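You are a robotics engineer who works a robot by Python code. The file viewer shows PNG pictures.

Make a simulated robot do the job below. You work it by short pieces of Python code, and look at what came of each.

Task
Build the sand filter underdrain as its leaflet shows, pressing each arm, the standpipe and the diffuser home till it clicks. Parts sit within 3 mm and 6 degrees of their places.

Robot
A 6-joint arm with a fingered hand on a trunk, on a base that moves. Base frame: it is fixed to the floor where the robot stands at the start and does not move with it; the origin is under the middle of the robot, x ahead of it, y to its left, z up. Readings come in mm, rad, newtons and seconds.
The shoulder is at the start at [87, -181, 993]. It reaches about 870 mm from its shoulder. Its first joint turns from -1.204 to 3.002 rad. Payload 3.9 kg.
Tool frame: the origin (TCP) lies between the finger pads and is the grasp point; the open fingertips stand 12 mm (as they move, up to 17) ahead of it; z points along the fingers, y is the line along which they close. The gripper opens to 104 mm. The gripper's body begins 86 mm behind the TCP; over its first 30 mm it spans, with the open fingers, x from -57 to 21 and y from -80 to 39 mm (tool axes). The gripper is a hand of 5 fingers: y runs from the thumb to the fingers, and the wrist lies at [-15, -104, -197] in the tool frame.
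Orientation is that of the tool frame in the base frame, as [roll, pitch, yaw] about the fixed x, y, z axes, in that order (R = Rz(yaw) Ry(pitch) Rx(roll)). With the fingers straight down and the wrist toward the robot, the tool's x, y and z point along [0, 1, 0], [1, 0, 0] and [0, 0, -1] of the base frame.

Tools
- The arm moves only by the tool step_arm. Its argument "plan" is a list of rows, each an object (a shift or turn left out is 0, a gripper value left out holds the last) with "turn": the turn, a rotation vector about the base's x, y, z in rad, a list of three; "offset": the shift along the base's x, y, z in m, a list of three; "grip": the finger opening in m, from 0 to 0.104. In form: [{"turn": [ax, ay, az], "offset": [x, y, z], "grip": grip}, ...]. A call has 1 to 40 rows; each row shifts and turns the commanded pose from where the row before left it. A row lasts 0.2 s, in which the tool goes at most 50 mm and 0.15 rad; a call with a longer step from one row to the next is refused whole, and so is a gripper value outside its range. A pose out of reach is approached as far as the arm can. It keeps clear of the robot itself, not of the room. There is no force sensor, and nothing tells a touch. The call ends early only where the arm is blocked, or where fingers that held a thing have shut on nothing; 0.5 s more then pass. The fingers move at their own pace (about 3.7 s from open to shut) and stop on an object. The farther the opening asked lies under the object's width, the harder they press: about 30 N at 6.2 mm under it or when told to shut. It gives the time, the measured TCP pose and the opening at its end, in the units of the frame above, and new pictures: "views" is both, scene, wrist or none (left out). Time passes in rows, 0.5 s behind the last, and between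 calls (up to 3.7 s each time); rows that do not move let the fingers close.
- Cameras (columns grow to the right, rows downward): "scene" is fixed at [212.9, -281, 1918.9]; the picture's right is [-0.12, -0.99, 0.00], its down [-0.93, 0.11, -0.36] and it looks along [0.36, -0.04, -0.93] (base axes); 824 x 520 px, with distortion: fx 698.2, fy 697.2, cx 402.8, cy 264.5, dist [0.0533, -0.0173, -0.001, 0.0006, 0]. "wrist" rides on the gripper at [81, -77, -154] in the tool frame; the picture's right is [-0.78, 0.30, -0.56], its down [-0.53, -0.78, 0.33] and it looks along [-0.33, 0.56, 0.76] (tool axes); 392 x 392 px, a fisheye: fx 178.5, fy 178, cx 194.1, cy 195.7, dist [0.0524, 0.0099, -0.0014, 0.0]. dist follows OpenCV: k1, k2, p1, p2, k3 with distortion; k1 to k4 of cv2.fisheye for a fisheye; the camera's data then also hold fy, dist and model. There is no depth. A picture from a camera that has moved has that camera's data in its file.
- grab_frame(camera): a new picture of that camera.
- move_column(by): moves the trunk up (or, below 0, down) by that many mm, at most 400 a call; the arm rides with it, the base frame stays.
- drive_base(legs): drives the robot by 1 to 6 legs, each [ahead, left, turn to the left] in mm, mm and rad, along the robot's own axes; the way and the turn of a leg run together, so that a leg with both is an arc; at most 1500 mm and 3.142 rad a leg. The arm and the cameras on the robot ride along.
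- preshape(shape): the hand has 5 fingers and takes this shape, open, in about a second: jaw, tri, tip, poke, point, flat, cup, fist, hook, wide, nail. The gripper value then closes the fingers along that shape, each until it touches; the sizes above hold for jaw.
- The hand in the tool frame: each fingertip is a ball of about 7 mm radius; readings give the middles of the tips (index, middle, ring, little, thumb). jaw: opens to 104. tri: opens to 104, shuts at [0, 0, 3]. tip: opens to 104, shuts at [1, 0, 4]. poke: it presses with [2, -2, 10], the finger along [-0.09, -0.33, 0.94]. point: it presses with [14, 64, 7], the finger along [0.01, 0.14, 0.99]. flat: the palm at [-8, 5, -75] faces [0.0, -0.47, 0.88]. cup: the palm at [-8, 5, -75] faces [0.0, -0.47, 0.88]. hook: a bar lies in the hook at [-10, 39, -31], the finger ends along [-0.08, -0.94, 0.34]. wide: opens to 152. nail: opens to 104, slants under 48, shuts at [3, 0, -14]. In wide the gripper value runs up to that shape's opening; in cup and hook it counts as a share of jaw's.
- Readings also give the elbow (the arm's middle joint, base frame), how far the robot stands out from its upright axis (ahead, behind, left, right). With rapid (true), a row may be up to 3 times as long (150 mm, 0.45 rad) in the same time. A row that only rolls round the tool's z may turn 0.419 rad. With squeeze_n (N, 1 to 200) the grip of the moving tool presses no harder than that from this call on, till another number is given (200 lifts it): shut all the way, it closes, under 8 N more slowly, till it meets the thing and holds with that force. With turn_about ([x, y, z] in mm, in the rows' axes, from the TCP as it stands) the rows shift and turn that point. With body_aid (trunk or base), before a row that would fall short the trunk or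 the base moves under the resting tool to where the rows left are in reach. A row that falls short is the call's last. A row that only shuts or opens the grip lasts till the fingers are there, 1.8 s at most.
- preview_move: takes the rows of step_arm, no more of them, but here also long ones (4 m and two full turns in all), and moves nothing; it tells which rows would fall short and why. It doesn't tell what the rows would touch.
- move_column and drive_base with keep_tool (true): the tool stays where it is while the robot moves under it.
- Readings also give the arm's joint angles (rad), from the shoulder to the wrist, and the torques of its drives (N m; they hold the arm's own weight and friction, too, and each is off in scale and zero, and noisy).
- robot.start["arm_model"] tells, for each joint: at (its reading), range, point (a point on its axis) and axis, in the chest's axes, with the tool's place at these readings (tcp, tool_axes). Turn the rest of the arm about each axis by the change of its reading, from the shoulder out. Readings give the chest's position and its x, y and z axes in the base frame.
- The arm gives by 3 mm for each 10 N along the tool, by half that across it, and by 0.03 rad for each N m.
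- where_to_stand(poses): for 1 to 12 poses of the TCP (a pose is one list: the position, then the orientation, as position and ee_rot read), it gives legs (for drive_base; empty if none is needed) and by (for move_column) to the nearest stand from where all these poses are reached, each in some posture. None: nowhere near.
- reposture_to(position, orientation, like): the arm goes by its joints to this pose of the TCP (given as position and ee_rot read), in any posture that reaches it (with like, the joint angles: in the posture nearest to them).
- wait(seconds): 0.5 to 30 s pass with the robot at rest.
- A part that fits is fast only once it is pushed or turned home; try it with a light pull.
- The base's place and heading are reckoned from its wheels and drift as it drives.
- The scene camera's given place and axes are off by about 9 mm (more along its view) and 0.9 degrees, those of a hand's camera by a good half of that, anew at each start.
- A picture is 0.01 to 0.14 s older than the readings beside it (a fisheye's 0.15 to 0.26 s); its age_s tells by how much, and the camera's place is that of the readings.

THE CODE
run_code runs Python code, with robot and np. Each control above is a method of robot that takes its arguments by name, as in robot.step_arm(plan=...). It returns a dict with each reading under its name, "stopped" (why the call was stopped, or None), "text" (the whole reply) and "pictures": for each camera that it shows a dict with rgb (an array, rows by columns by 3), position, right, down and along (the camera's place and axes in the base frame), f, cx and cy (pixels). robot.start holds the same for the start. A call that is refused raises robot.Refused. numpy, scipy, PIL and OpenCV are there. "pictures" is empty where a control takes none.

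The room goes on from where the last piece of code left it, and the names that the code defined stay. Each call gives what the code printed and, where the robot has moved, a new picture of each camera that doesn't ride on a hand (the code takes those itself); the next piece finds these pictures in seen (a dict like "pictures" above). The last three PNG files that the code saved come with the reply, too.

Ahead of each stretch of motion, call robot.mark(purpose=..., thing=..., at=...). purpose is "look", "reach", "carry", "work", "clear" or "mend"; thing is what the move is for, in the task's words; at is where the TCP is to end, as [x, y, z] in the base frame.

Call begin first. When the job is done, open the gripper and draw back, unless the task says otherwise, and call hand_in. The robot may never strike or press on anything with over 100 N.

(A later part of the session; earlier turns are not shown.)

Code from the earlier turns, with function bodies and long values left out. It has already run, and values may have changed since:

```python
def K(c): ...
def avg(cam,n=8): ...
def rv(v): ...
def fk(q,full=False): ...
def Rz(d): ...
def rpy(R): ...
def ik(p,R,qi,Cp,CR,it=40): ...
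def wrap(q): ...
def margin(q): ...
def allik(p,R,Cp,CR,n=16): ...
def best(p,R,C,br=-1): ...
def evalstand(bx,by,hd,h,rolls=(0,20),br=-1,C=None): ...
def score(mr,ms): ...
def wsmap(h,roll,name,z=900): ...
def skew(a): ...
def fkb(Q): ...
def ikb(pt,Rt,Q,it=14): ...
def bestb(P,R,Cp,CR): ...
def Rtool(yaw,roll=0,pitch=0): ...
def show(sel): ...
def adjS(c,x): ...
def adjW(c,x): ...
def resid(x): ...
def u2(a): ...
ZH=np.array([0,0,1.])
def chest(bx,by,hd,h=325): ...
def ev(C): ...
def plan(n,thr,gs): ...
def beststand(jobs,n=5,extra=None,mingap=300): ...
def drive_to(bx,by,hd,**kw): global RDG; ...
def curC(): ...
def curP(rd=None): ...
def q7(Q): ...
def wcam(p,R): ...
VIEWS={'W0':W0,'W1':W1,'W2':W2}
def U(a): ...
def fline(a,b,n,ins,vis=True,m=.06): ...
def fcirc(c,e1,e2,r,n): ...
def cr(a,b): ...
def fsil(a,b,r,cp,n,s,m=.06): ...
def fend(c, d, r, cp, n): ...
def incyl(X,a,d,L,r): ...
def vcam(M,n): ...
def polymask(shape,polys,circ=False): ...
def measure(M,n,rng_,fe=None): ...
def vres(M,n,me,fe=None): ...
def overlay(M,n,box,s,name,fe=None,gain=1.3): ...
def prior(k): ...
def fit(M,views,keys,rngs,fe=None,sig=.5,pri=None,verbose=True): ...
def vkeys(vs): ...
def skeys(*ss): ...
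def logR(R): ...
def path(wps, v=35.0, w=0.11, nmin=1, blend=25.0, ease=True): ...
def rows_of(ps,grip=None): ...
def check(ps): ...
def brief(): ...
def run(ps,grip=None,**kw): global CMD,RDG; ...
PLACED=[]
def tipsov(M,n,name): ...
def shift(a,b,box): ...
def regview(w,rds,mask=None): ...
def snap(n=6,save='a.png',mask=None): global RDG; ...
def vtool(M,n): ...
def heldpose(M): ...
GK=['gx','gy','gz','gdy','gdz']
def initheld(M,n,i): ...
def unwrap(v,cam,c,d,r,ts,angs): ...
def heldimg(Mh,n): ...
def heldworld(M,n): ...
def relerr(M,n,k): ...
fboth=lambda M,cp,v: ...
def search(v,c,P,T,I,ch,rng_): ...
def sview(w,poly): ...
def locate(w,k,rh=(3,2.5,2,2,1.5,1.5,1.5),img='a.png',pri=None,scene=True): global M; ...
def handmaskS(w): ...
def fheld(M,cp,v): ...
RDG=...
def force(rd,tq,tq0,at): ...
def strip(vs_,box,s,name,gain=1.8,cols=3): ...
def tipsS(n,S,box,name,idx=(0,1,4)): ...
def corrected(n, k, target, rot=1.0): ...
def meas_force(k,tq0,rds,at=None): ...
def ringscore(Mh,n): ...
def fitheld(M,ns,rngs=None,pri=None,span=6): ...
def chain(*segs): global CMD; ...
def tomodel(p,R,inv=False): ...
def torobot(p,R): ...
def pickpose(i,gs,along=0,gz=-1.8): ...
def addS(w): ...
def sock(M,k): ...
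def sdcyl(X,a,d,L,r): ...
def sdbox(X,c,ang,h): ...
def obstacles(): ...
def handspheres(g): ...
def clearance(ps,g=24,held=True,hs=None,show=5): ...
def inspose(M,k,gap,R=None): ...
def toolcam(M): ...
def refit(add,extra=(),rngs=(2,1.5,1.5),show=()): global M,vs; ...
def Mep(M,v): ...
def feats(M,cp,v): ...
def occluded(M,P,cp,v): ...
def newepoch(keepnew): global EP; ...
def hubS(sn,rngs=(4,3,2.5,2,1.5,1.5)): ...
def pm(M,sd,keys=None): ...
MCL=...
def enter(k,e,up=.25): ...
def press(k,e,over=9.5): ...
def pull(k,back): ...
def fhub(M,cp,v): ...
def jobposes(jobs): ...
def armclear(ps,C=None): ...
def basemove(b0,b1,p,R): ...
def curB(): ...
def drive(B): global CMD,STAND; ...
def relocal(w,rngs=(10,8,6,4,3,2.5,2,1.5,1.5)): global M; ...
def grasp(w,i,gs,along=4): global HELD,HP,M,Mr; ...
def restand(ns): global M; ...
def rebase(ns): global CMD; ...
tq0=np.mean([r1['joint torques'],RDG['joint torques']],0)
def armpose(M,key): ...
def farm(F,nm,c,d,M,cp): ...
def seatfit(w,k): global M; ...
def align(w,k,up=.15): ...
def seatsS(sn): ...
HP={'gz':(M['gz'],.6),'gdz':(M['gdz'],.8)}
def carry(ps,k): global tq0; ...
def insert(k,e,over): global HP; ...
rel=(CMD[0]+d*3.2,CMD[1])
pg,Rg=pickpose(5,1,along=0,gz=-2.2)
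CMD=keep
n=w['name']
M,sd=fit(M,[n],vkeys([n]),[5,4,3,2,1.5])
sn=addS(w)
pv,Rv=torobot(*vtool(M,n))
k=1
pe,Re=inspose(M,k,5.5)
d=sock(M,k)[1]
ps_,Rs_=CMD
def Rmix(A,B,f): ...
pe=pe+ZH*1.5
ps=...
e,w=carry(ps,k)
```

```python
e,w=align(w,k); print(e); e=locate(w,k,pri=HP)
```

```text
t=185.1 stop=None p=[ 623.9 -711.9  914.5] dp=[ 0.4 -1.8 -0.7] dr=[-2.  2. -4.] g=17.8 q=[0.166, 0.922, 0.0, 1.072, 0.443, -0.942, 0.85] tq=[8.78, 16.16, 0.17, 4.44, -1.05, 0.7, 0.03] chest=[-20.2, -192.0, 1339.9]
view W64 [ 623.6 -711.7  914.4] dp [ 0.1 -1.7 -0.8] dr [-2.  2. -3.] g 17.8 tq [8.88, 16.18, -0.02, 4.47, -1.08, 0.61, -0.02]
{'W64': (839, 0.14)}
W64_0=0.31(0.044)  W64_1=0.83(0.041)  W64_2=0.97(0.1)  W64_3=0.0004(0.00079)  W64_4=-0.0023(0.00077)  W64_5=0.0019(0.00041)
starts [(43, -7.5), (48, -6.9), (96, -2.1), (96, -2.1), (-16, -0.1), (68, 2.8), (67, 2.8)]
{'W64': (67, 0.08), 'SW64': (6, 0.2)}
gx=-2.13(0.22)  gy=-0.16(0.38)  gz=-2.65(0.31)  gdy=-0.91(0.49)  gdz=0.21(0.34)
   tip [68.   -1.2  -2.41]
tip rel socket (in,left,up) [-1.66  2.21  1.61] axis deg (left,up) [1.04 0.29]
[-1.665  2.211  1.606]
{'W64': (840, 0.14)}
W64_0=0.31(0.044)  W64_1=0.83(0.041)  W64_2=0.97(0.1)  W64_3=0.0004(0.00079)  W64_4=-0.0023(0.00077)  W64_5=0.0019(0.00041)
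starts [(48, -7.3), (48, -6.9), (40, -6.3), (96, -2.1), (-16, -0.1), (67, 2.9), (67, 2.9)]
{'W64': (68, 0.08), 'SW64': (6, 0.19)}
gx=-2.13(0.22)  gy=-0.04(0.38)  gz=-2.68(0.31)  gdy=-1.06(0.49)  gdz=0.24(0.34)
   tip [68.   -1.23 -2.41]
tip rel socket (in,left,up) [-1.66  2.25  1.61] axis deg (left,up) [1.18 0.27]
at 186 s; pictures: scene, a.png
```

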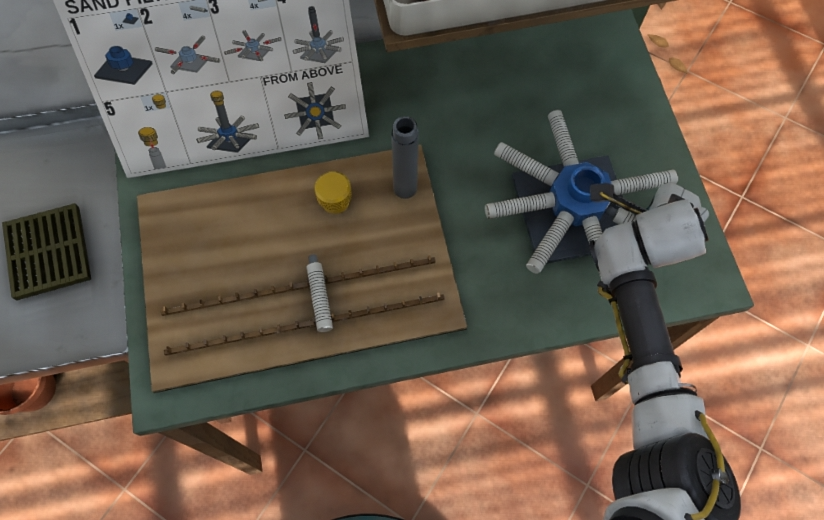

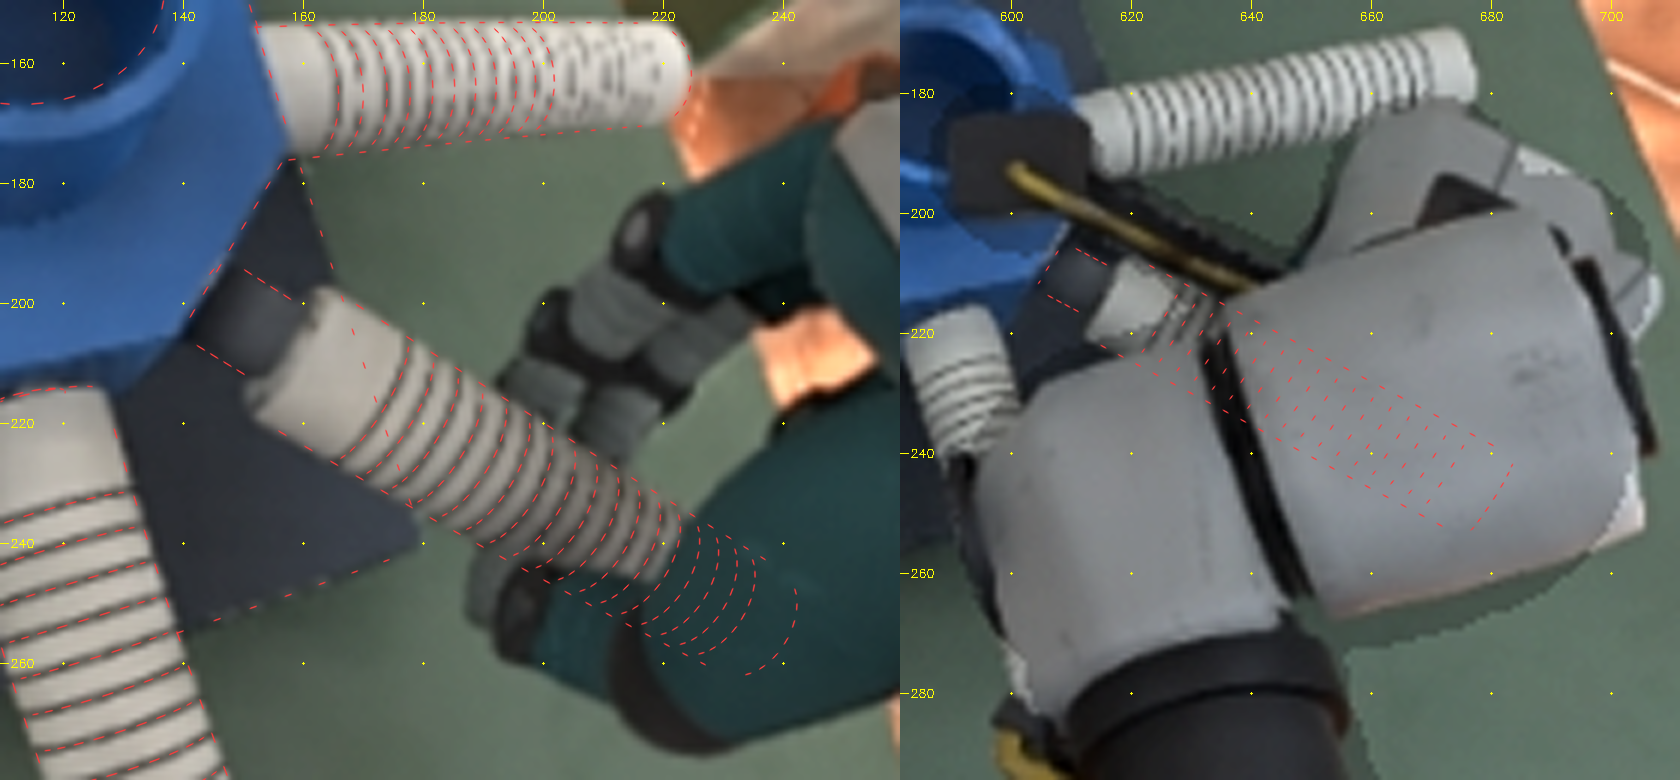

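```python
def wristonly(n,pri=None):
    v=VIEWS[n]; Mh=dict(M); Mh.update(v['held']); keep=(v.get('occ',[]),v['arms']); v['occ']=[]; v['arms']=[]
    p2={'gx':(Mh['gx'],3),'gy':(Mh['gy'],3),'gz':(Mh['gz'],3),'gdy':(Mh['gdy'],3),'gdz':(Mh['gdz'],3)}; p2.update(pri or {})
    Mh,sd=fit(Mh,[n],GK,[1.5,1.5,1.5,1.5],fe=fheld,sig=.12,pri=p2,verbose=False); v['occ'],v['arms']=keep
    c,d=heldpose(Mh); return Mh,c+d*(M['al']/2+M['sl']),sd
for n,v in VIEWS.items():
    if n[0]=='W' and 'held' in v:
        Mh,tip,sd=wristonly(n); Mo=dict(M); Mo.update(v['held']); c,d_=heldpose(Mo)
        print(n,v['held']['gs'],'rack' if v.get('onrack') else '    ',curP(v['rd'])[0].round(),'joint',np.array([v['held'][g] for g in GK]).round(2),(c+d_*70.14).round(2),'wrist',np.array([Mh[g] for g in GK]).round(2),tip.round(2))
```

```text
W9 1.0      [ 587. -632.  919.] joint [-3.13  0.37  1.89 -2.12 -0.73] [66.96 -2.02  1.07] wrist [-4.4   0.39  2.42 -0.96 -1.12] [65.72 -0.69  1.16]
W10 1.0      [ 586. -633.  921.] joint [-1.98 -0.48  3.48  0.49  0.5 ] [68.15  0.08  4.04] wrist [-2.57  0.36  3.04 -0.54 -0.48] [67.57 -0.25  2.5 ]
W11 1.0      [ 587. -637.  919.] joint [-2.95 -1.07  3.58  5.2   1.85] [66.91  4.79  5.66] wrist [-3.5  -0.17  3.    4.07  0.81] [66.48  4.42  3.91]
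W12 1.0      [ 584. -636.  921.] joint [-1.74 -0.69  4.02  3.08  0.13] [68.31  2.79  4.17] wrist [-2.6   0.45  4.02  2.05 -0.68] [67.5   2.77  3.25]
W13 1.0      [ 584. -633.  921.] joint [-1.68 -0.79  3.73  3.97  0.95] [68.31  3.69  4.8 ] wrist [-2.07  0.05  3.06  2.54 -0.36] [68.01  2.92  2.65]
W14 1.0      [ 587. -632.  921.] joint [-1.47 -0.92  3.77  5.69  1.48] [68.36  5.49  5.44] wrist [-2.02 -0.18  3.47  4.74  0.12] [67.91  5.17  3.61]
W15 1.0      [ 598. -634.  920.] joint [-1.8  -0.94  3.78  3.13  0.65] [68.24  2.59  4.51] wrist [-2.19 -0.04  3.1   1.81 -0.7 ] [67.92  2.    2.31]
W16 1.0      [ 603. -634.  920.] joint [-3.8  -1.8   3.26  2.74 -0.31] [66.27  1.3   2.92] wrist [-5.22 -0.57  4.02  2.45 -0.47] [64.86  2.2   3.48]
W17 1.0      [ 600. -633.  921.] joint [-0.69 -1.29  3.93  3.29  0.67] [69.35  2.43  4.69] wrist [-1.82 -0.52  4.17  3.26  0.32] [68.22  3.16  4.52]
W18 1.0      [ 614. -632.  923.] joint [-9.37 -1.86  6.51  2.86 -0.19] [60.7   1.37  6.3 ] wrist [-10.8   -0.34   7.16   2.24  -0.25] [59.29  2.19  6.88]
W19 1.0      [ 609. -632.  924.] joint [-9.23 -1.05  7.62  2.91  0.38] [60.83  2.24  8.06] wrist [-10.02  -0.52   7.42   2.77  -0.31] [60.05  2.61  7.07]
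W21 1.0 rack [ 595. -301.  885.] joint [-5.82 -0.45 -2.47  0.05  0.68] [64.32 -0.4  -1.7 ] wrist [-7.33  1.31 -1.18 -0.03  0.81] [62.8   1.28 -0.27]
W22 1.0      [ 710. -736.  914.] joint [-6.17  0.41 -2.45  0.08 -0.23] [63.97  0.5  -2.71] wrist [-6.57  0.4  -1.93  0.03 -0.3 ] [63.56  0.44 -2.27]
W23 1.0      [ 708. -732.  915.] joint [-6.18  0.54 -2.49 -0.07 -0.14] [63.96  0.46 -2.65] wrist [-6.91  0.43 -1.52  0.42  0.06] [63.23  0.91 -1.45]
W24 1.0      [ 708. -728.  915.] joint [-5.97  0.98 -2.64 -1.32  0.36] [64.15 -0.51 -2.23] wrist [-6.4   0.98 -2.23 -1.28  0.47] [63.73 -0.47 -1.7 ]
W25 1.0      [ 706. -713.  914.] joint [-9.53  1.35 -3.03 -1.06 -0.26] [60.6   0.15 -3.33] wrist [-9.82  1.55 -2.65 -1.46 -0.43] [60.3  -0.1  -3.14]
W26 1.0      [ 705. -708.  914.] joint [-11.55   1.04  -3.72  -1.2   -0.31] [58.58 -0.33 -4.07] wrist [-12.11   1.23  -3.04  -1.25  -0.24] [58.02 -0.18 -3.3 ]
W27 1.0      [ 707. -712.  915.] joint [-8.6   0.69 -3.37 -0.68  0.9 ] [61.53 -0.09 -2.35] wrist [-9.53  0.84 -2.26 -0.17  1.38] [60.59  0.65 -0.7 ]
W29 -1.0 rack [570. -81. 886.] joint [ 4.73  0.84 -2.43 -0.01  0.43] [-65.41   0.84  -1.94] wrist [ 5.49  0.24 -2.85  0.56  1.53] [-64.63   0.87  -1.11]
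W30 -1.0      [ 685. -509.  914.] joint [ 4.51 -0.11 -2.25  0.23 -0.12] [-65.63   0.15  -2.39] wrist [ 3.61  0.29 -0.69 -0.56 -1.63] [-66.51  -0.34  -2.54]
W31 -1.0      [ 686. -509.  915.] joint [ 4.58 -0.24 -2.35  0.2  -0.04] [-65.56  -0.01  -2.4 ] wrist [ 3.63  0.25 -0.74 -0.58 -1.6 ] [-66.48  -0.41  -2.55]
W32 -1.0      [ 687. -515.  916.] joint [ 4.54 -0.02 -2.5   0.45  1.39] [-65.58   0.49  -0.93] wrist [ 3.71  0.39 -0.92 -0.25  0.27] [-66.43   0.11  -0.61]
W34 -1.0      [ 688. -526.  915.] joint [ 4.76  0.45 -2.31  0.22  1.38] [-65.36   0.69  -0.75] wrist [ 4.25  0.59 -1.15 -0.28  0.62] [-65.89   0.27  -0.45]
W37 -1.0 rack [572. -26. 883.] joint [ 8.28 -0.58 -3.8   0.77 -0.9 ] [-61.85   0.29  -4.82] wrist [ 9.13 -1.01 -4.37  1.71  0.31] [-60.98   0.92  -4.01]
W38 -1.0      [ 805. -617.  915.] joint [ 8.95 -1.12 -3.74  2.75 -0.09] [-61.12   1.99  -3.84] wrist [ 9.2  -1.25 -4.08  2.97  0.27] [-60.86   2.1   -3.77]
W39 -1.0      [ 802. -616.  913.] joint [ 9.44 -1.73 -4.16  1.76  0.52] [-60.67   0.26  -3.58] wrist [ 9.26 -1.28 -3.82  2.1   0.34] [-60.84   1.09  -3.43]
W40 -1.0      [ 804. -619.  913.] joint [ 9.47 -0.95 -3.39  0.24  0.03] [-60.67  -0.67  -3.36] wrist [ 9.86 -1.41 -3.94  0.25  0.61] [-60.28  -1.13  -3.25]
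W41 -1.0      [ 796. -620.  914.] joint [ 8.03 -0.66 -3.73  0.2   0.59] [-62.1   -0.43  -3.05] wrist [ 8.68 -1.11 -4.55  0.65  1.59] [-61.43  -0.37  -2.76]
W43 -1.0      [ 787. -621.  913.] joint [ 8.16 -2.14 -3.98  2.18  1.06] [-61.93   0.32  -2.78] wrist [ 8.74 -2.71 -4.78  2.33  1.87] [-61.32  -0.07  -2.67]
W46 -1.0 rack [562.  28. 885.] joint [ 3.28  0.4  -3.05  0.11 -1.41] [-66.84   0.53  -4.65] wrist [ 4.09  0.04 -4.12  0.9  -0.54] [-66.04   1.06  -4.74]
W47 -1.0      [ 771. -535.  912.] joint [ 4.39  0.24 -3.99 -0.17 -0.76] [-65.74   0.05  -4.86] wrist [ 4.25  0.25 -3.86 -0.4  -1.  ] [-65.88  -0.2   -4.99]
W48 -1.0      [ 766. -541.  913.] joint [ 4.43  0.2  -4.07 -0.16 -0.78] [-65.71   0.02  -4.96] wrist [ 4.39  0.08 -3.97 -0.43 -0.73] [-65.75  -0.41  -4.8 ]
W49 -1.0      [ 764. -543.  914.] joint [ 4.1   0.02 -3.97  0.78  0.03] [-66.04   0.9   -3.94] wrist [ 4.5  -0.3  -4.35  0.97  0.78] [-65.63   0.79  -3.47]
W51 -1.0      [ 757. -553.  913.] joint [ 4.79  0.24 -3.65  0.48 -0.19] [-65.35   0.79  -3.86] wrist [ 4.77  0.12 -3.59  0.27 -0.12] [-65.37   0.42  -3.73]
W54 -1.0 rack [ 578. -136.  886.] joint [ 3.95 -0.86 -1.84 -0.43 -0.25] [-66.19  -1.34  -2.12] wrist [ 4.74 -1.14 -2.78  0.38  0.83] [-65.39  -0.71  -1.84]
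W55 -1.0      [ 609. -551.  913.] joint [ 3.14 -1.08 -1.85  1.15  0.4 ] [-66.99   0.22  -1.39] wrist [ 3.89 -1.48 -2.52  1.69  1.69] [-66.2    0.43  -0.61]
W56 -1.0      [ 609. -550.  916.] joint [ 3.2  -0.88 -1.81  1.04  0.59] [-66.93   0.3   -1.14] wrist [ 3.81 -1.31 -2.38  1.35  1.64] [-66.29   0.22  -0.53]
W57 -1.0      [ 614. -551.  916.] joint [ 3.69 -0.91 -1.95 -0.46  1.04] [-66.44  -1.42  -0.77] wrist [ 4.14 -1.21 -2.44 -0.2   1.69] [-65.98  -1.44  -0.53]
W59 -1.0      [ 623. -561.  915.] joint [ 3.16 -1.42 -2.03  0.9   0.7 ] [-66.97  -0.41  -1.25] wrist [ 4.24 -2.14 -3.17  1.55  2.35] [-65.82  -0.4   -0.52]
W62 1.0 rack [ 587. -249.  885.] joint [-1.17  0.35 -2.74 -0.92 -0.14] [68.96 -0.7  -2.9 ] wrist [-0.98  0.39 -3.04 -1.27 -0.3 ] [69.15 -1.04 -3.38]
W63 1.0      [ 621. -716.  914.] joint [-1.93  0.18 -2.36  0.47  0.56] [68.21  0.7  -1.73] wrist [-2.54  0.44 -1.72  1.04  1.5 ] [67.57  1.62 -0.02]
W64 1.0      [ 624. -712.  914.] joint [-2.13 -0.04 -2.68 -1.06  0.24] [68.   -1.23 -2.41] wrist [-1.94 -0.14 -2.98 -1.18  0.1 ] [68.19 -1.48 -2.87]
at 186 s; pictures: none, as the robot has not moved
```

```python
HP={'gz':(-2.55,.25),'gdz':(-.1,.25)}
e=locate(w,k,pri=HP,img=None)
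l=cr(ZH,d); pn=CMD[0]-l*e[1]*.85-ZH*(e[2]-.15)*.9
run([(CMD[0]+(pn-CMD[0])*f,CMD[1]) for f in (.6,1)]); w=snap(mask=MCL,save=None); e=locate(w,k,pri=HP); print(RDG['fingertips']); F=meas_force(k,tq0,[RDG])
```

```text
{'W64': (837, 0.14)}
W64_0=0.31(0.044)  W64_1=0.83(0.041)  W64_2=0.97(0.1)  W64_3=0.0004(0.00079)  W64_4=-0.0023(0.00077)  W64_5=0.0020(0.00041)
starts [(48, -7.1), (49, -7.1), (8, -6.4), (95, -2.1), (-16, -0.1), (67, 2.9), (67, 2.9)]
{'W64': (67, 0.08), 'SW64': (6, 0.22)}
gx=-2.09(0.14)  gy=-0.16(0.37)  gz=-2.60(0.21)  gdy=-0.98(0.46)  gdz=0.03(0.22)
   tip [68.04 -1.27 -2.57]
tip rel socket (in,left,up) [-1.63  2.28  1.76] axis deg (left,up) [1.1  0.46]
t=187.0 stop=None p=[ 624.5 -712.   912.8] dp=[-0.5 -0.7 -1. ] dr=[-2.  2. -4.] g=17.8 q=[0.176, 0.915, 0.0, 1.059, 0.438, -0.939, 0.841] tq=[8.93, 16.21, 0.14, 4.76, -1.04, 0.63, 0.05] chest=[-20.2, -191.9, 1339.9]
view W65 [ 624.6 -712.   912.9] dp [-0.4 -0.6 -0.9] dr [-1.  2. -3.] g 18.6 tq [8.85, 16.01, -0.17, 4.56, -1.1, 0.61, 0.02]
{'W65': (843, 0.13)}
W65_0=0.71(0.043)  W65_1=1.04(0.04)  W65_2=1.00(0.097)  W65_3=-0.0010(0.00077)  W65_4=-0.0016(0.00075)  W65_5=0.0022(0.0004)
starts [(49, -7.3), (49, -7.3), (49, -7.2), (93, -2.1), (-18, -0.1), (65, 2.8), (66, 2.8)]
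{'W65': (68, 0.08), 'SW65': (6, 1.05)}
gx=-2.12(0.14)  gy=0.17(0.37)  gz=-2.61(0.21)  gdy=-1.42(0.46)  gdz=0.11(0.22)
   tip [68.   -1.43 -2.49]
tip rel socket (in,left,up) [-0.79  1.4   0.14] axis deg (left,up) [1.52 0.36]
[[8.7, 14.5, 3.7], [-8.8, 15.5, 3.1], [-25.3, -4.7, -66.0], [-37.0, -5.3, -70.6], [-1.5, -16.6, 2.5]]
force on part (in,left,up) [-0.1 -0.3 -0. ]
at 187 s; pictures: scene, a.png
```

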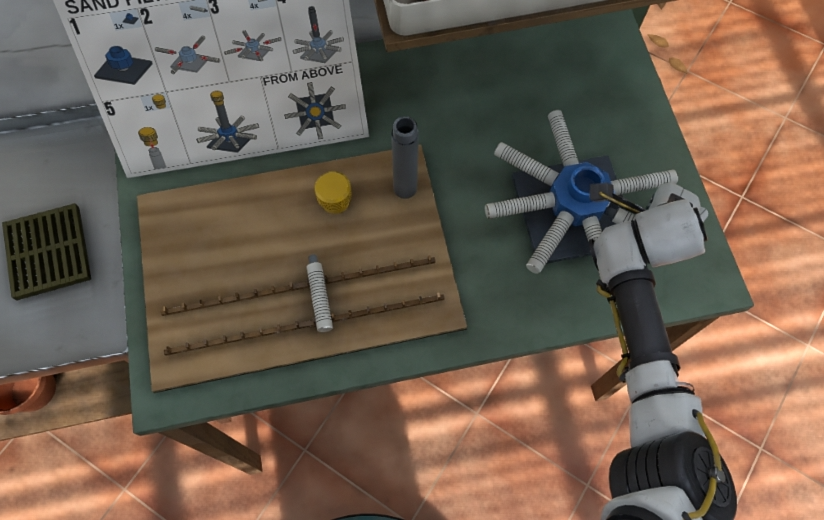

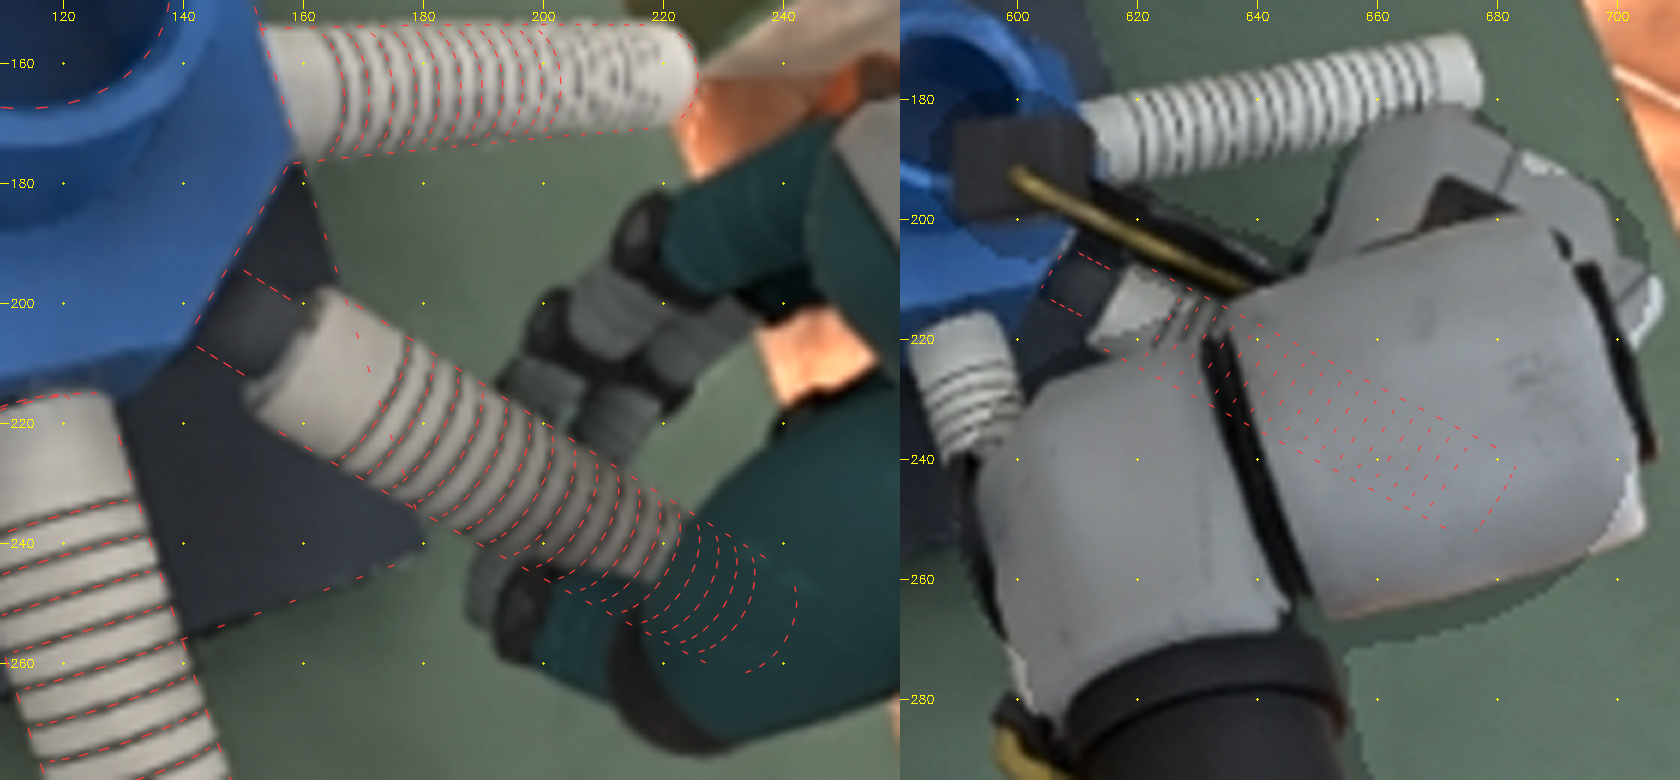

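```python
run([(CMD[0],rv(ZH*np.radians(-1.15*f))@CMD[1]) for f in (.6,1)]); w=snap(mask=MCL,save=None); e=locate(w,k,pri=HP,img=None)
if np.hypot(e[1],e[2]-.1)<.9:
    ok,e,w=enter(k,e,up=.1); print(ok)
```

```text
t=188.3 stop=None p=[ 624.1 -711.9  912.5] dp=[-0.9 -0.6 -1.3] dr=[ 1.  2. -2.] g=18.5 q=[0.182, 0.909, 0.0, 1.056, 0.428, -0.948, 0.859] tq=[8.79, 15.96, 0.0, 4.72, -1.13, 0.6, -0.01] chest=[-20.3, -192.0, 1339.9]
view W66 [ 624.8 -711.6  912.9] dp [-0.2 -0.3 -0.9] dr [ 2.  2. -2.] g 18.5 tq [9.29, 15.06, 0.01, 4.62, -1.12, 0.62, 0.03]
{'W66': (833, 0.13)}
W66_0=0.64(0.043)  W66_1=0.72(0.04)  W66_2=0.42(0.097)  W66_3=-0.0008(0.00078)  W66_4=-0.0013(0.00075)  W66_5=0.0027(0.0004)
starts [(56, -7.5), (56, -7.5), (56, -7.5), (96, -2.4), (96, -2.4), (65, 2.6), (65, 2.6)]
{'W66': (69, 0.09), 'SW66': (5, 0.11)}
gx=-2.43(0.14)  gy=-0.33(0.33)  gz=-2.41(0.21)  gdy=-0.56(0.41)  gdz=-0.30(0.22)
   tip [67.7  -0.96 -2.75]
tip rel socket (in,left,up) [-0.98 -0.36 -0.11] axis deg (left,up) [-0.28  0.81]
t=190.1 stop=None p=[ 625.7 -709.3  913.3] dp=[-1.3 -0.8 -0.6] dr=[ 1.  2. -2.] g=18.5 q=[0.197, 0.901, 0.0, 1.049, 0.417, -0.953, 0.852] tq=[9.71, 14.93, 0.28, 4.41, -1.17, 0.58, 0.01] chest=[-20.3, -192.0, 1339.9]
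view W67 [ 626.3 -709.5  913.6] dp [-0.7 -1.1 -0.3] dr [ 1.  2. -1.] g 18.5 tq [9.17, 15.68, 0.17, 4.69, -1.1, 0.6, 0.04]
{'W67': (839, 0.14)}
W67_0=1.34(0.042)  W67_1=0.95(0.039)  W67_2=-0.50(0.094)  W67_3=-0.0007(0.00077)  W67_4=-0.0007(0.00073)  W67_5=0.0029(0.00041)
starts [(51, -7.5), (49, -7.5), (93, -2.4), (94, -2.4), (-16, -0.4), (64, 2.5), (65, 2.6)]
{'W67': (69, 0.08), 'SW67': (4, 0.12)}
gx=-2.43(0.14)  gy=0.06(0.35)  gz=-2.43(0.21)  gdy=-1.05(0.46)  gdz=-0.23(0.22)
   tip [67.7  -1.13 -2.69]
tip rel socket (in,left,up) [ 2.18 -0.36 -0.39] axis deg (left,up) [0.18 0.72]
force on part (in,left,up) [-0.4  0.1  0.7]
True
at 191 s; pictures: scene, a.png
```

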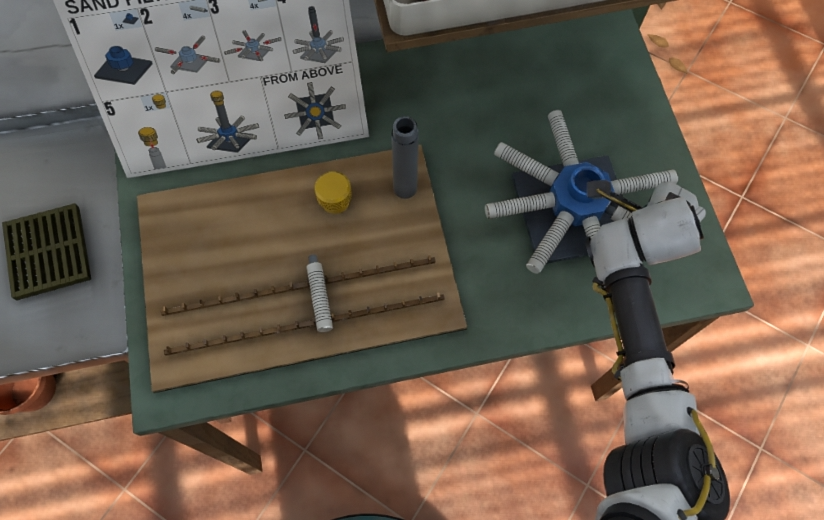

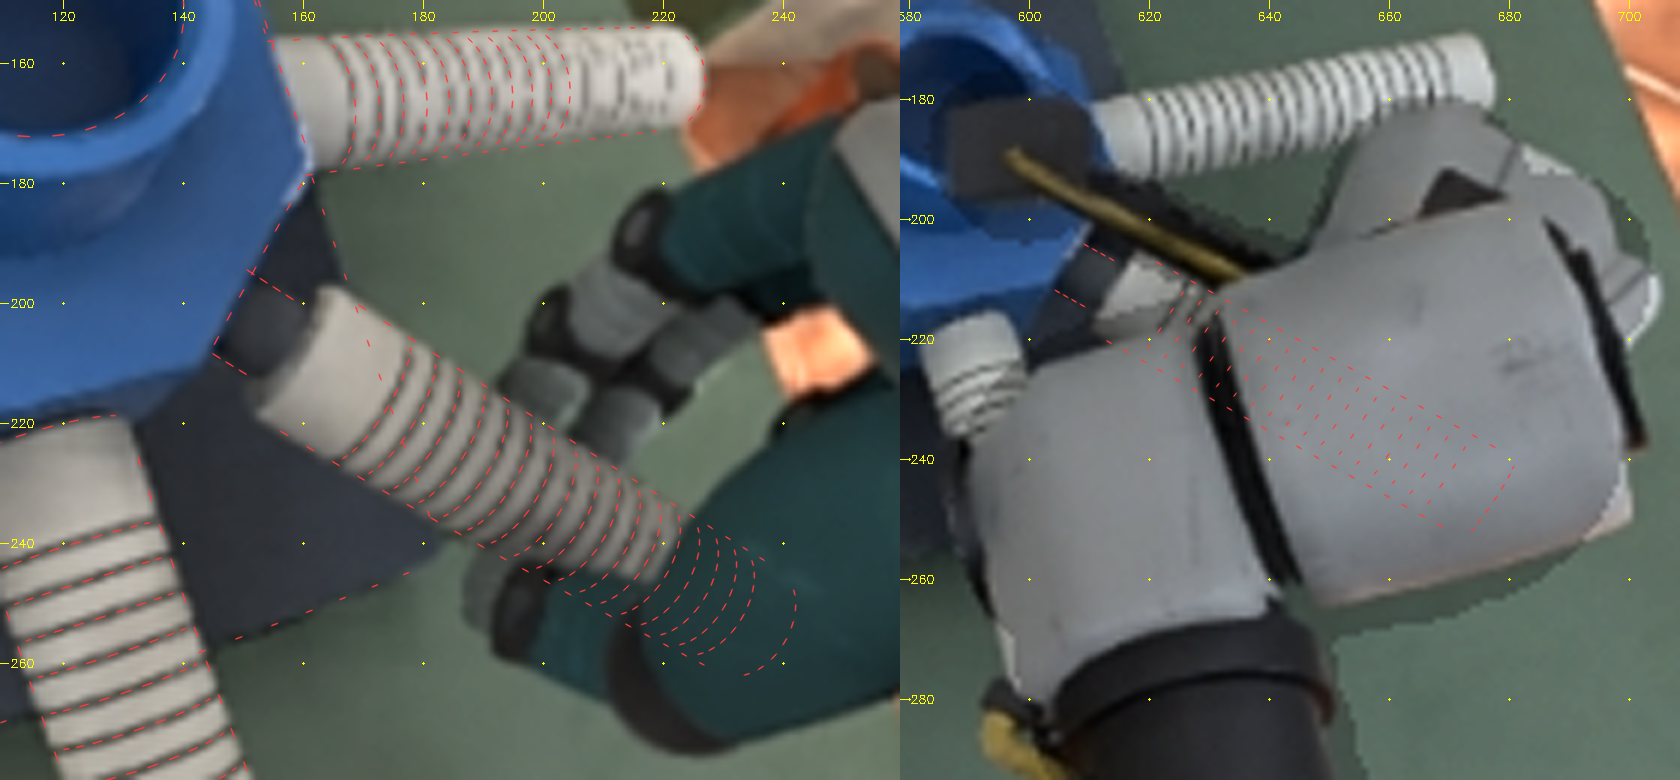

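```python
def presspull(k,e,over):
    dd,F,w=press(k,e,over=over)
    if F[0]>-9.5 and dd<3:
        ex=min(5,over*(11.5/max(-F[0],4)-1)); d=sock(M,k)[1]; p0=CMD[0].copy(); r1=run([(p0+d*ex*f,CMD[1]) for f in(.5,1)]); over+=ex
        w=snap(mask=MCL,save=None); dd=seatfit(w,k)[f'k{k}d']; F=meas_force(k,tq0,[r1,RDG],at=[0,0,0])
    if F[0]<-9.5: dd,F,w=pull(k,over*1.42)
    return w
w=presspull(k,e,8.5)
```

```text
t=192.0 stop=None p=[ 635.7 -698.9  913.8] dp=[-4.7 -6.5 -0.1] dr=[-4.  8. -7.] g=18.6 q=[0.267, 0.857, 0.0, 1.016, 0.356, -0.981, 0.833] tq=[13.07, 10.06, 0.05, 8.52, 0.21, 2.04, 0.4] chest=[-21.3, -192.5, 1341.4]
view W68 [ 636.3 -699.   913.7] dp [-4.1 -6.7 -0.3] dr [-5.  9. -6.] g 18.6 tq [12.84, 10.08, -0.12, 9.13, 0.44, 2.27, 0.41]
{'W68': (65, 0.1)}
k1d=1.44(0.041)  k1l=-0.15(0.12)  k1y=0.61(0.44)
force on part (in,left,up) [-11.2  -1.7   0.4]
t=193.5 stop=None p=[ 633.8 -699.4  914.6] dp=[1.1 2.3 0.7] dr=[-0. -1.  1.] g=18.6 q=[0.23, 0.878, 0.0, 1.038, 0.389, -0.965, 0.845] tq=[7.67, 14.79, 0.23, 3.68, -0.98, 0.09, -0.09] chest=[-19.0, -191.6, 1341.7]
view W69 [ 633.9 -699.7  914.3] dp [1.2 1.9 0.3] dr [ 1. -0.  2.] g 18.6 tq [7.87, 14.63, -0.02, 2.71, -1.13, -0.2, -0.1]
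{'W69': (72, 0.12)}
k1d=1.47(0.04)  k1l=-0.22(0.12)  k1y=0.66(0.41)
force on part (in,left,up) [ 1.9 -1.6  1.9]
{'W69': (884, 0.12)}
W69_0=0.97(0.039)  W69_1=0.32(0.036)  W69_2=-0.01(0.091)  W69_3=-0.0001(0.00079)  W69_4=-0.0007(0.00071)  W69_5=0.0037(0.00039)
starts [(-22, -8.4), (47, -7.3), (97, -3.0), (97, -3.0), (97, -3.0), (-19, 1.6), (57, 3.0)]
{'W69': (72, 0.14), 'SW69': (4, 0.19)}
gx=-2.98(0.23)  gy=1.21(0.32)  gz=-1.27(0.31)  gdy=-0.36(0.49)  gdz=2.44(0.48)
   tip [67.1   0.8   1.49]
tip rel socket (in,left,up) [13.31 -1.76 -3.32] axis deg (left,up) [-0.24 -1.66]
at 194 s; pictures: scene, b.png
```

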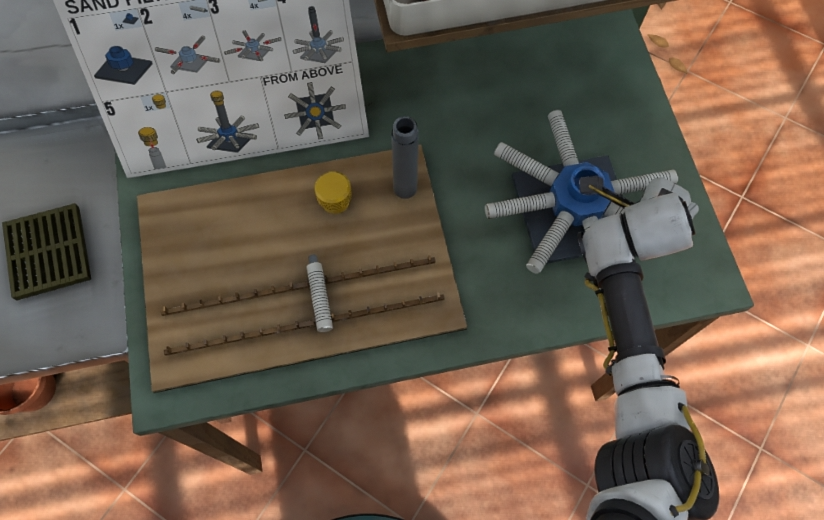

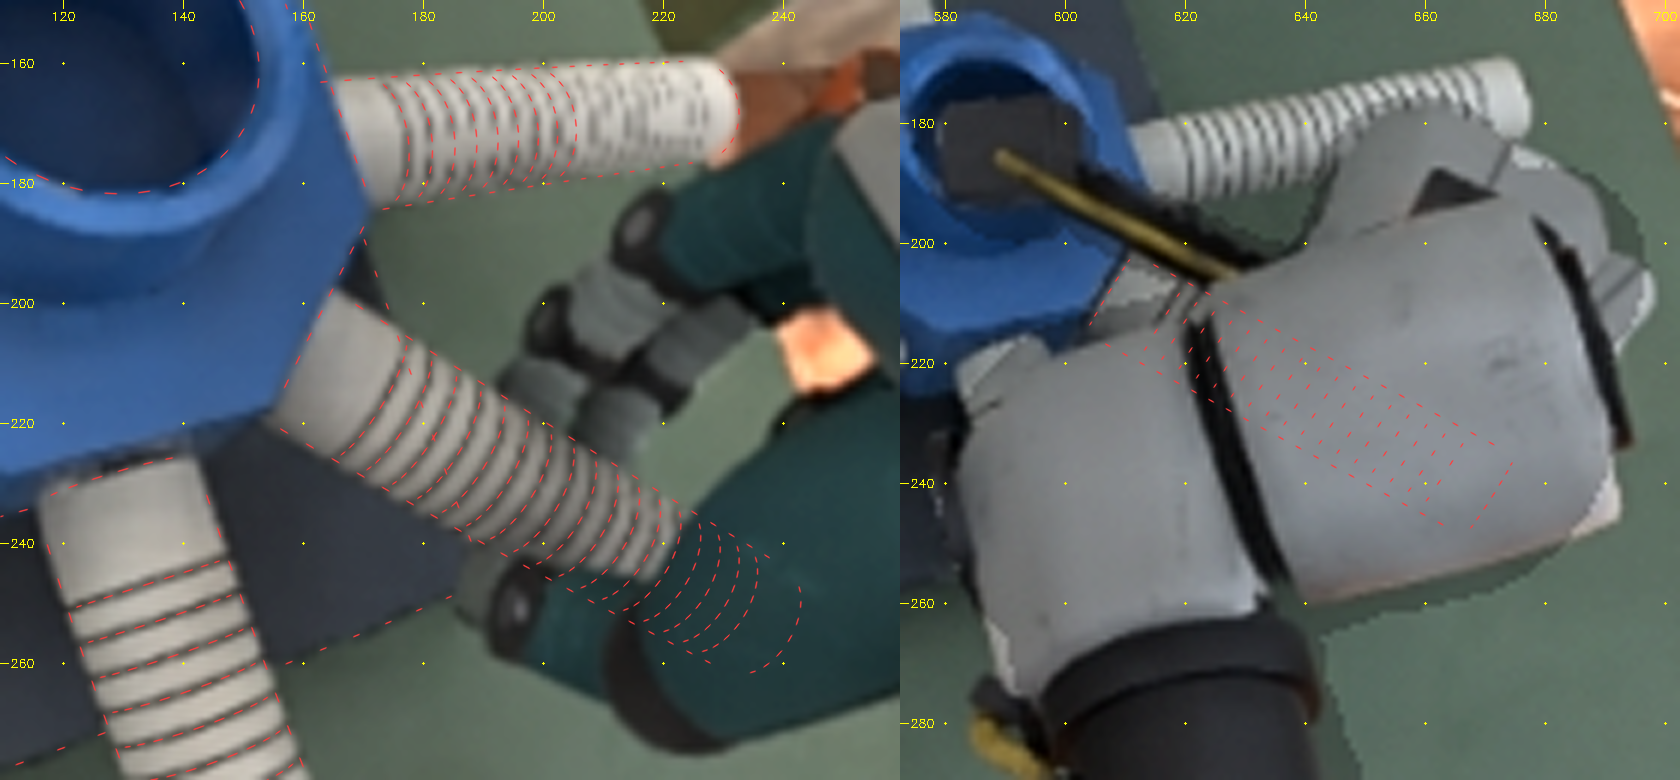

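```python
pq=CMD[0].copy(); r1=run([(pq-d*x,CMD[1]) for x in (1.6,3.2)]); w=snap(mask=MCL,save=None); Mh=seatfit(w,k); F=meas_force(k,tq0,[r1,RDG],at=[0,0,0])
```

```text
t=194.6 stop=None p=[ 633.6 -701.2  914.1] dp=[3.  2.9 0.2] dr=[4. 0. 4.] g=18.5 q=[0.218, 0.887, 0.0, 1.049, 0.401, -0.96, 0.848] tq=[5.92, 17.12, 0.27, 1.91, -1.52, -0.9, -0.15] chest=[-18.9, -190.0, 1340.5]
view W70 [ 633.9 -701.3  914.2] dp [3.3 2.8 0.2] dr [ 4. -1.  5.] g 18.5 tq [5.44, 17.06, -0.01, 1.79, -1.63, -0.98, -0.16]
{'W70': (68, 0.07)}
k1d=1.44(0.041)  k1l=-0.18(0.13)  k1y=-0.34(0.44)
force on part (in,left,up) [ 6.4 -3.4 -0.1]
at 195 s; pictures: scene
```

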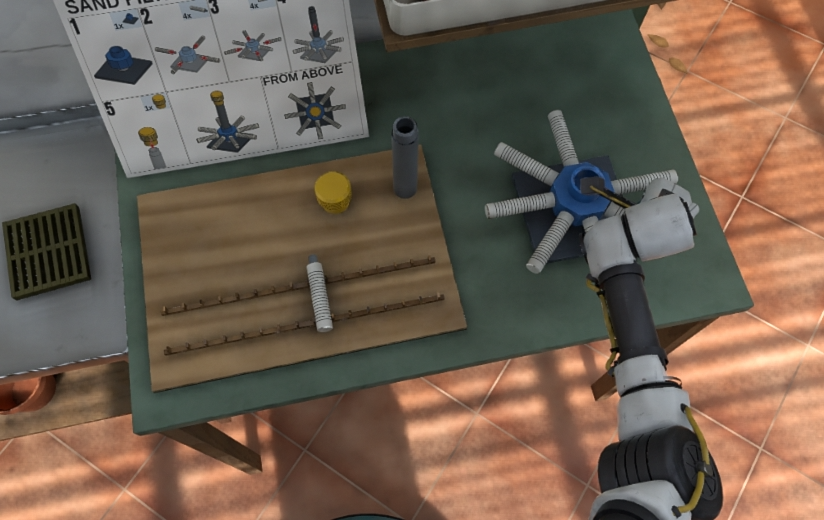

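```python
PLACED.append(k); d=sock(M,k)[1]
rel=(CMD[0]+d*4.2,CMD[1])
pg,Rg=pickpose(4,1,along=1,gz=-2.2); print(pg)
keep=CMD; CMD=list(rel)
ps=chain(([(rel[0]+ZH*33,rel[1])],dict(v=15,nmin=3)),([(rel[0]+np.array([-14,22,56.]),Rmix(rel[1],Rg,.03)),(np.array([590,-540,968.]),Rmix(rel[1],Rg,.3)),(pg+np.array([0,-25,54.]),Rmix(rel[1],Rg,.97)),(pg+ZH*45,Rg)],dict(w=.14)))
print(len(ps)); clearance(ps,g=39,held=False); armclear(ps); t=check(ps+[(pg,Rg)])
CMD=keep
```

```text
[ 580.441 -192.281  884.553]
21
  hand-s1:  [ 4  5  8 13 16 20 30 44 64 89 99 99 99 99 99 99 99 99 99 99 99]
  hand-s0:  [18 23 31 35 34 28 27 27 29 46 71 99 99 99 99 99 99 99 99 99 99]
  hand-s2:  [22 24 28 31 36 48 58 72 94 99 99 99 99 99 99 99 99 99 99 99 99]
  hand-s-1:  [74 77 81 83 82 73 55 40 29 25 23 24 35 60 88 99 99 99 99 99 99]
  hand-r4:  [99 99 99 99 99 99 99 99 99 99 99 99 99 99 99 99 82 54 33 24 24]
  hand-hub:  [41 41 41 41 39 32 26 26 32 47 67 88 99 99 99 99 99 99 99 99 99]
  hand-neck:  [62 62 62 62 56 42 33 32 39 55 73 94 99 99 99 99 99 99 99 99 99]
  hand-table:  [33 40 51 60 68 78 86 86 85 84 82 79 76 73 70 67 64 61 58 52 47]
margins [0.52 0.5  0.47 0.46 0.42 0.4  0.44 0.51 0.51 0.41 0.34 0.29 0.25 0.23 0.21 0.2  0.19 0.17 0.16 0.16 0.17 0.19]
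every row is in reach
fingertips at the last pose, as now bent (base frame): [[586.0, -212.0, 881.0], [569.0, -213.0, 881.0], [552.0, -195.0, 950.0], [540.0, -195.0, 955.0], [576.0, -180.0, 881.0]]
at 195 s; pictures: scene
```

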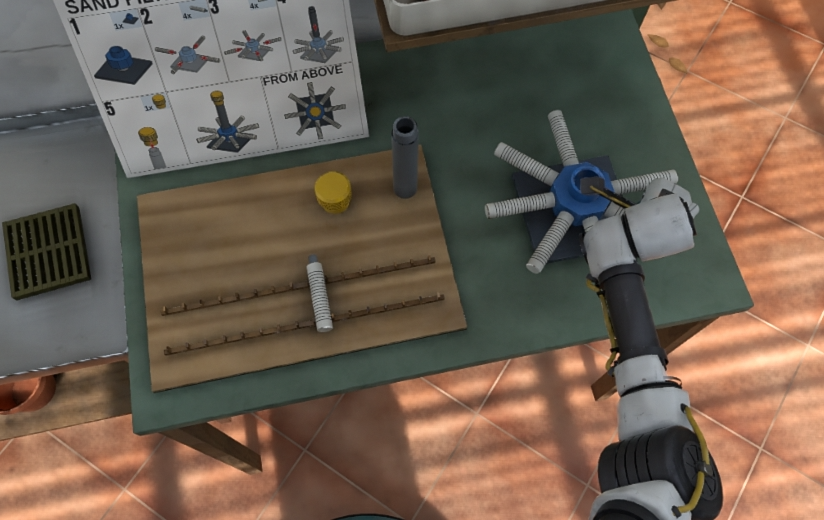

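```python
robot.mark(purpose='clear',thing='arm',at=(rel[0]+ZH*33).round().tolist())
run([rel]*2,grip=[None,39])
robot.mark(purpose='reach',thing='arm',at=pg.round().tolist())
run(ps)
w=snap(save=None); n=w['name']; M,sd=fit(M,[n],vkeys([n]),[5,4,3,2,1.5]); pm(M,sd); sn=addS(w); hubS(sn); Mh=seatsS(sn)
pv,Rv=torobot(*vtool(M,n)); print(pv-w['cmd'][0])
if np.linalg.norm((pv-w['cmd'][0])[:2])<5: wg=grasp(w,4,1,along=1)
```

```text
t=196.8 stop=None p=[ 633.2 -702.7  915.2] dp=[-0.1 -1.8  1.3] dr=[-1.  1. -4.] g=38.6 q=[0.229, 0.88, 0.0, 1.038, 0.391, -0.965, 0.845] tq=[9.73, 14.79, -0.19, 4.77, -1.11, 0.58, 0.04] chest=[-19.7, -190.9, 1341.0]
t=201.6 stop=None p=[ 577.8 -192.6  931.3] dp=[-2.6 -0.3  1.7] dr=[ 3.  3. -7.] g=38.6 q=[0.675, -0.22, 0.0, 0.937, -0.782, -1.854, 1.868] tq=[16.56, -3.24, -0.1, 6.57, -1.18, -0.05, 0.02] chest=[-20.3, -187.8, 1341.0]
view W71 [ 577.7 -192.9  930.8] dp [-2.8 -0.6  1.3] dr [ 3.  4. -5.] g 38.6 tq [16.68, -2.85, 0.0, 6.71, -1.21, -0.14, -0.06]
{'W71': (565, 0.18)}
W71_0=-0.18(0.092)  W71_1=0.27(0.11)  W71_2=-0.49(0.17)  W71_3=0.0005(0.00044)  W71_4=0.0003(0.00078)  W71_5=0.0020(0.0004)
{'SW71': (934, 0.12)}
hub by scene [0.02, -0.04, -0.0]
{'SW71': (935, 0.12)}
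hx=697.31(0.035)  hy=-621.50(0.033)  ha=5.4840(0.016)  k0d=1.60(0.06)  k2d=1.45(0.062)  k-2d=1.81(0.058)  k4d=1.43(0.07)  k-3d=1.67(0.059)  k-1d=1.65(0.06)  k1d=1.62(0.056)
[-2.966 -0.348  0.8  ]
tracking error [-3.  -0.3  0.8]
t=203.3 stop=None p=[ 581.6 -193.2  884.2] dp=[-0.9 -1.5  0.2] dr=[ 3.  5. -5.] g=38.6 q=[0.688, -0.204, 0.0, 0.771, -0.745, -1.735, 1.969] tq=[16.23, -2.84, 0.01, 6.14, -1.28, -0.19, 0.01] chest=[-20.4, -187.7, 1341.0]
view W72 [ 581.4 -193.   883.9] dp [-1.1 -1.3 -0. ] dr [ 3.  6. -4.] g 38.6 tq [16.46, -3.21, 0.28, 6.73, -1.29, -0.25, -0.01]
error at grasp [ 1.3  0.1 -1.1]
t=206.3 stop=None p=[ 582.1 -193.1  883.5] dp=[-0.4 -1.4 -1.6] dr=[ 4.  5. -5.] g=18.9 q=[0.686, -0.202, 0.0, 0.773, -0.745, -1.733, 1.969] tq=[16.53, -1.82, 0.13, 6.46, -1.4, -0.33, -0.03] chest=[-20.3, -187.6, 1341.0]
view W73 [ 582.1 -193.1  883.7] dp [-0.4 -1.4 -1.4] dr [ 4.  5. -5.] g 18.9 tq [16.69, -1.43, 0.05, 6.25, -1.47, -0.34, 0.06]
[[8.2, 15.8, 3.4], [-9.8, 15.8, 2.9], [-24.8, -4.3, -65.5], [-37.4, -4.5, -70.0], [0.0, -16.6, 3.0]]
rack pose in hand [np.float64(-2.16), np.float64(-0.44), np.float64(-2.53), np.float64(-0.22), np.float64(-0.35)]
{'W73': (367, 0.26)}
W73_0=-0.51(0.17)  W73_1=0.66(0.23)  W73_2=0.55(0.16)  W73_3=-0.0002(0.00045)  W73_4=0.0012(0.00088)  W73_5=0.0015(0.00058)
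starts [(68, -6.8), (68, -6.8), (151, -1.6), (151, -1.6), (151, -1.6), (96, 3.5), (96, 3.6)]
{'W73': (81, 0.1), 'SW73': (20, 0.2)}
gx=-1.58(0.1)  gy=0.88(0.098)  gz=-3.89(0.14)  gdy=-0.38(0.13)  gdz=0.34(0.27)
   tip [68.56  0.45 -3.51]
at 207 s; pictures: scene, a.png
```

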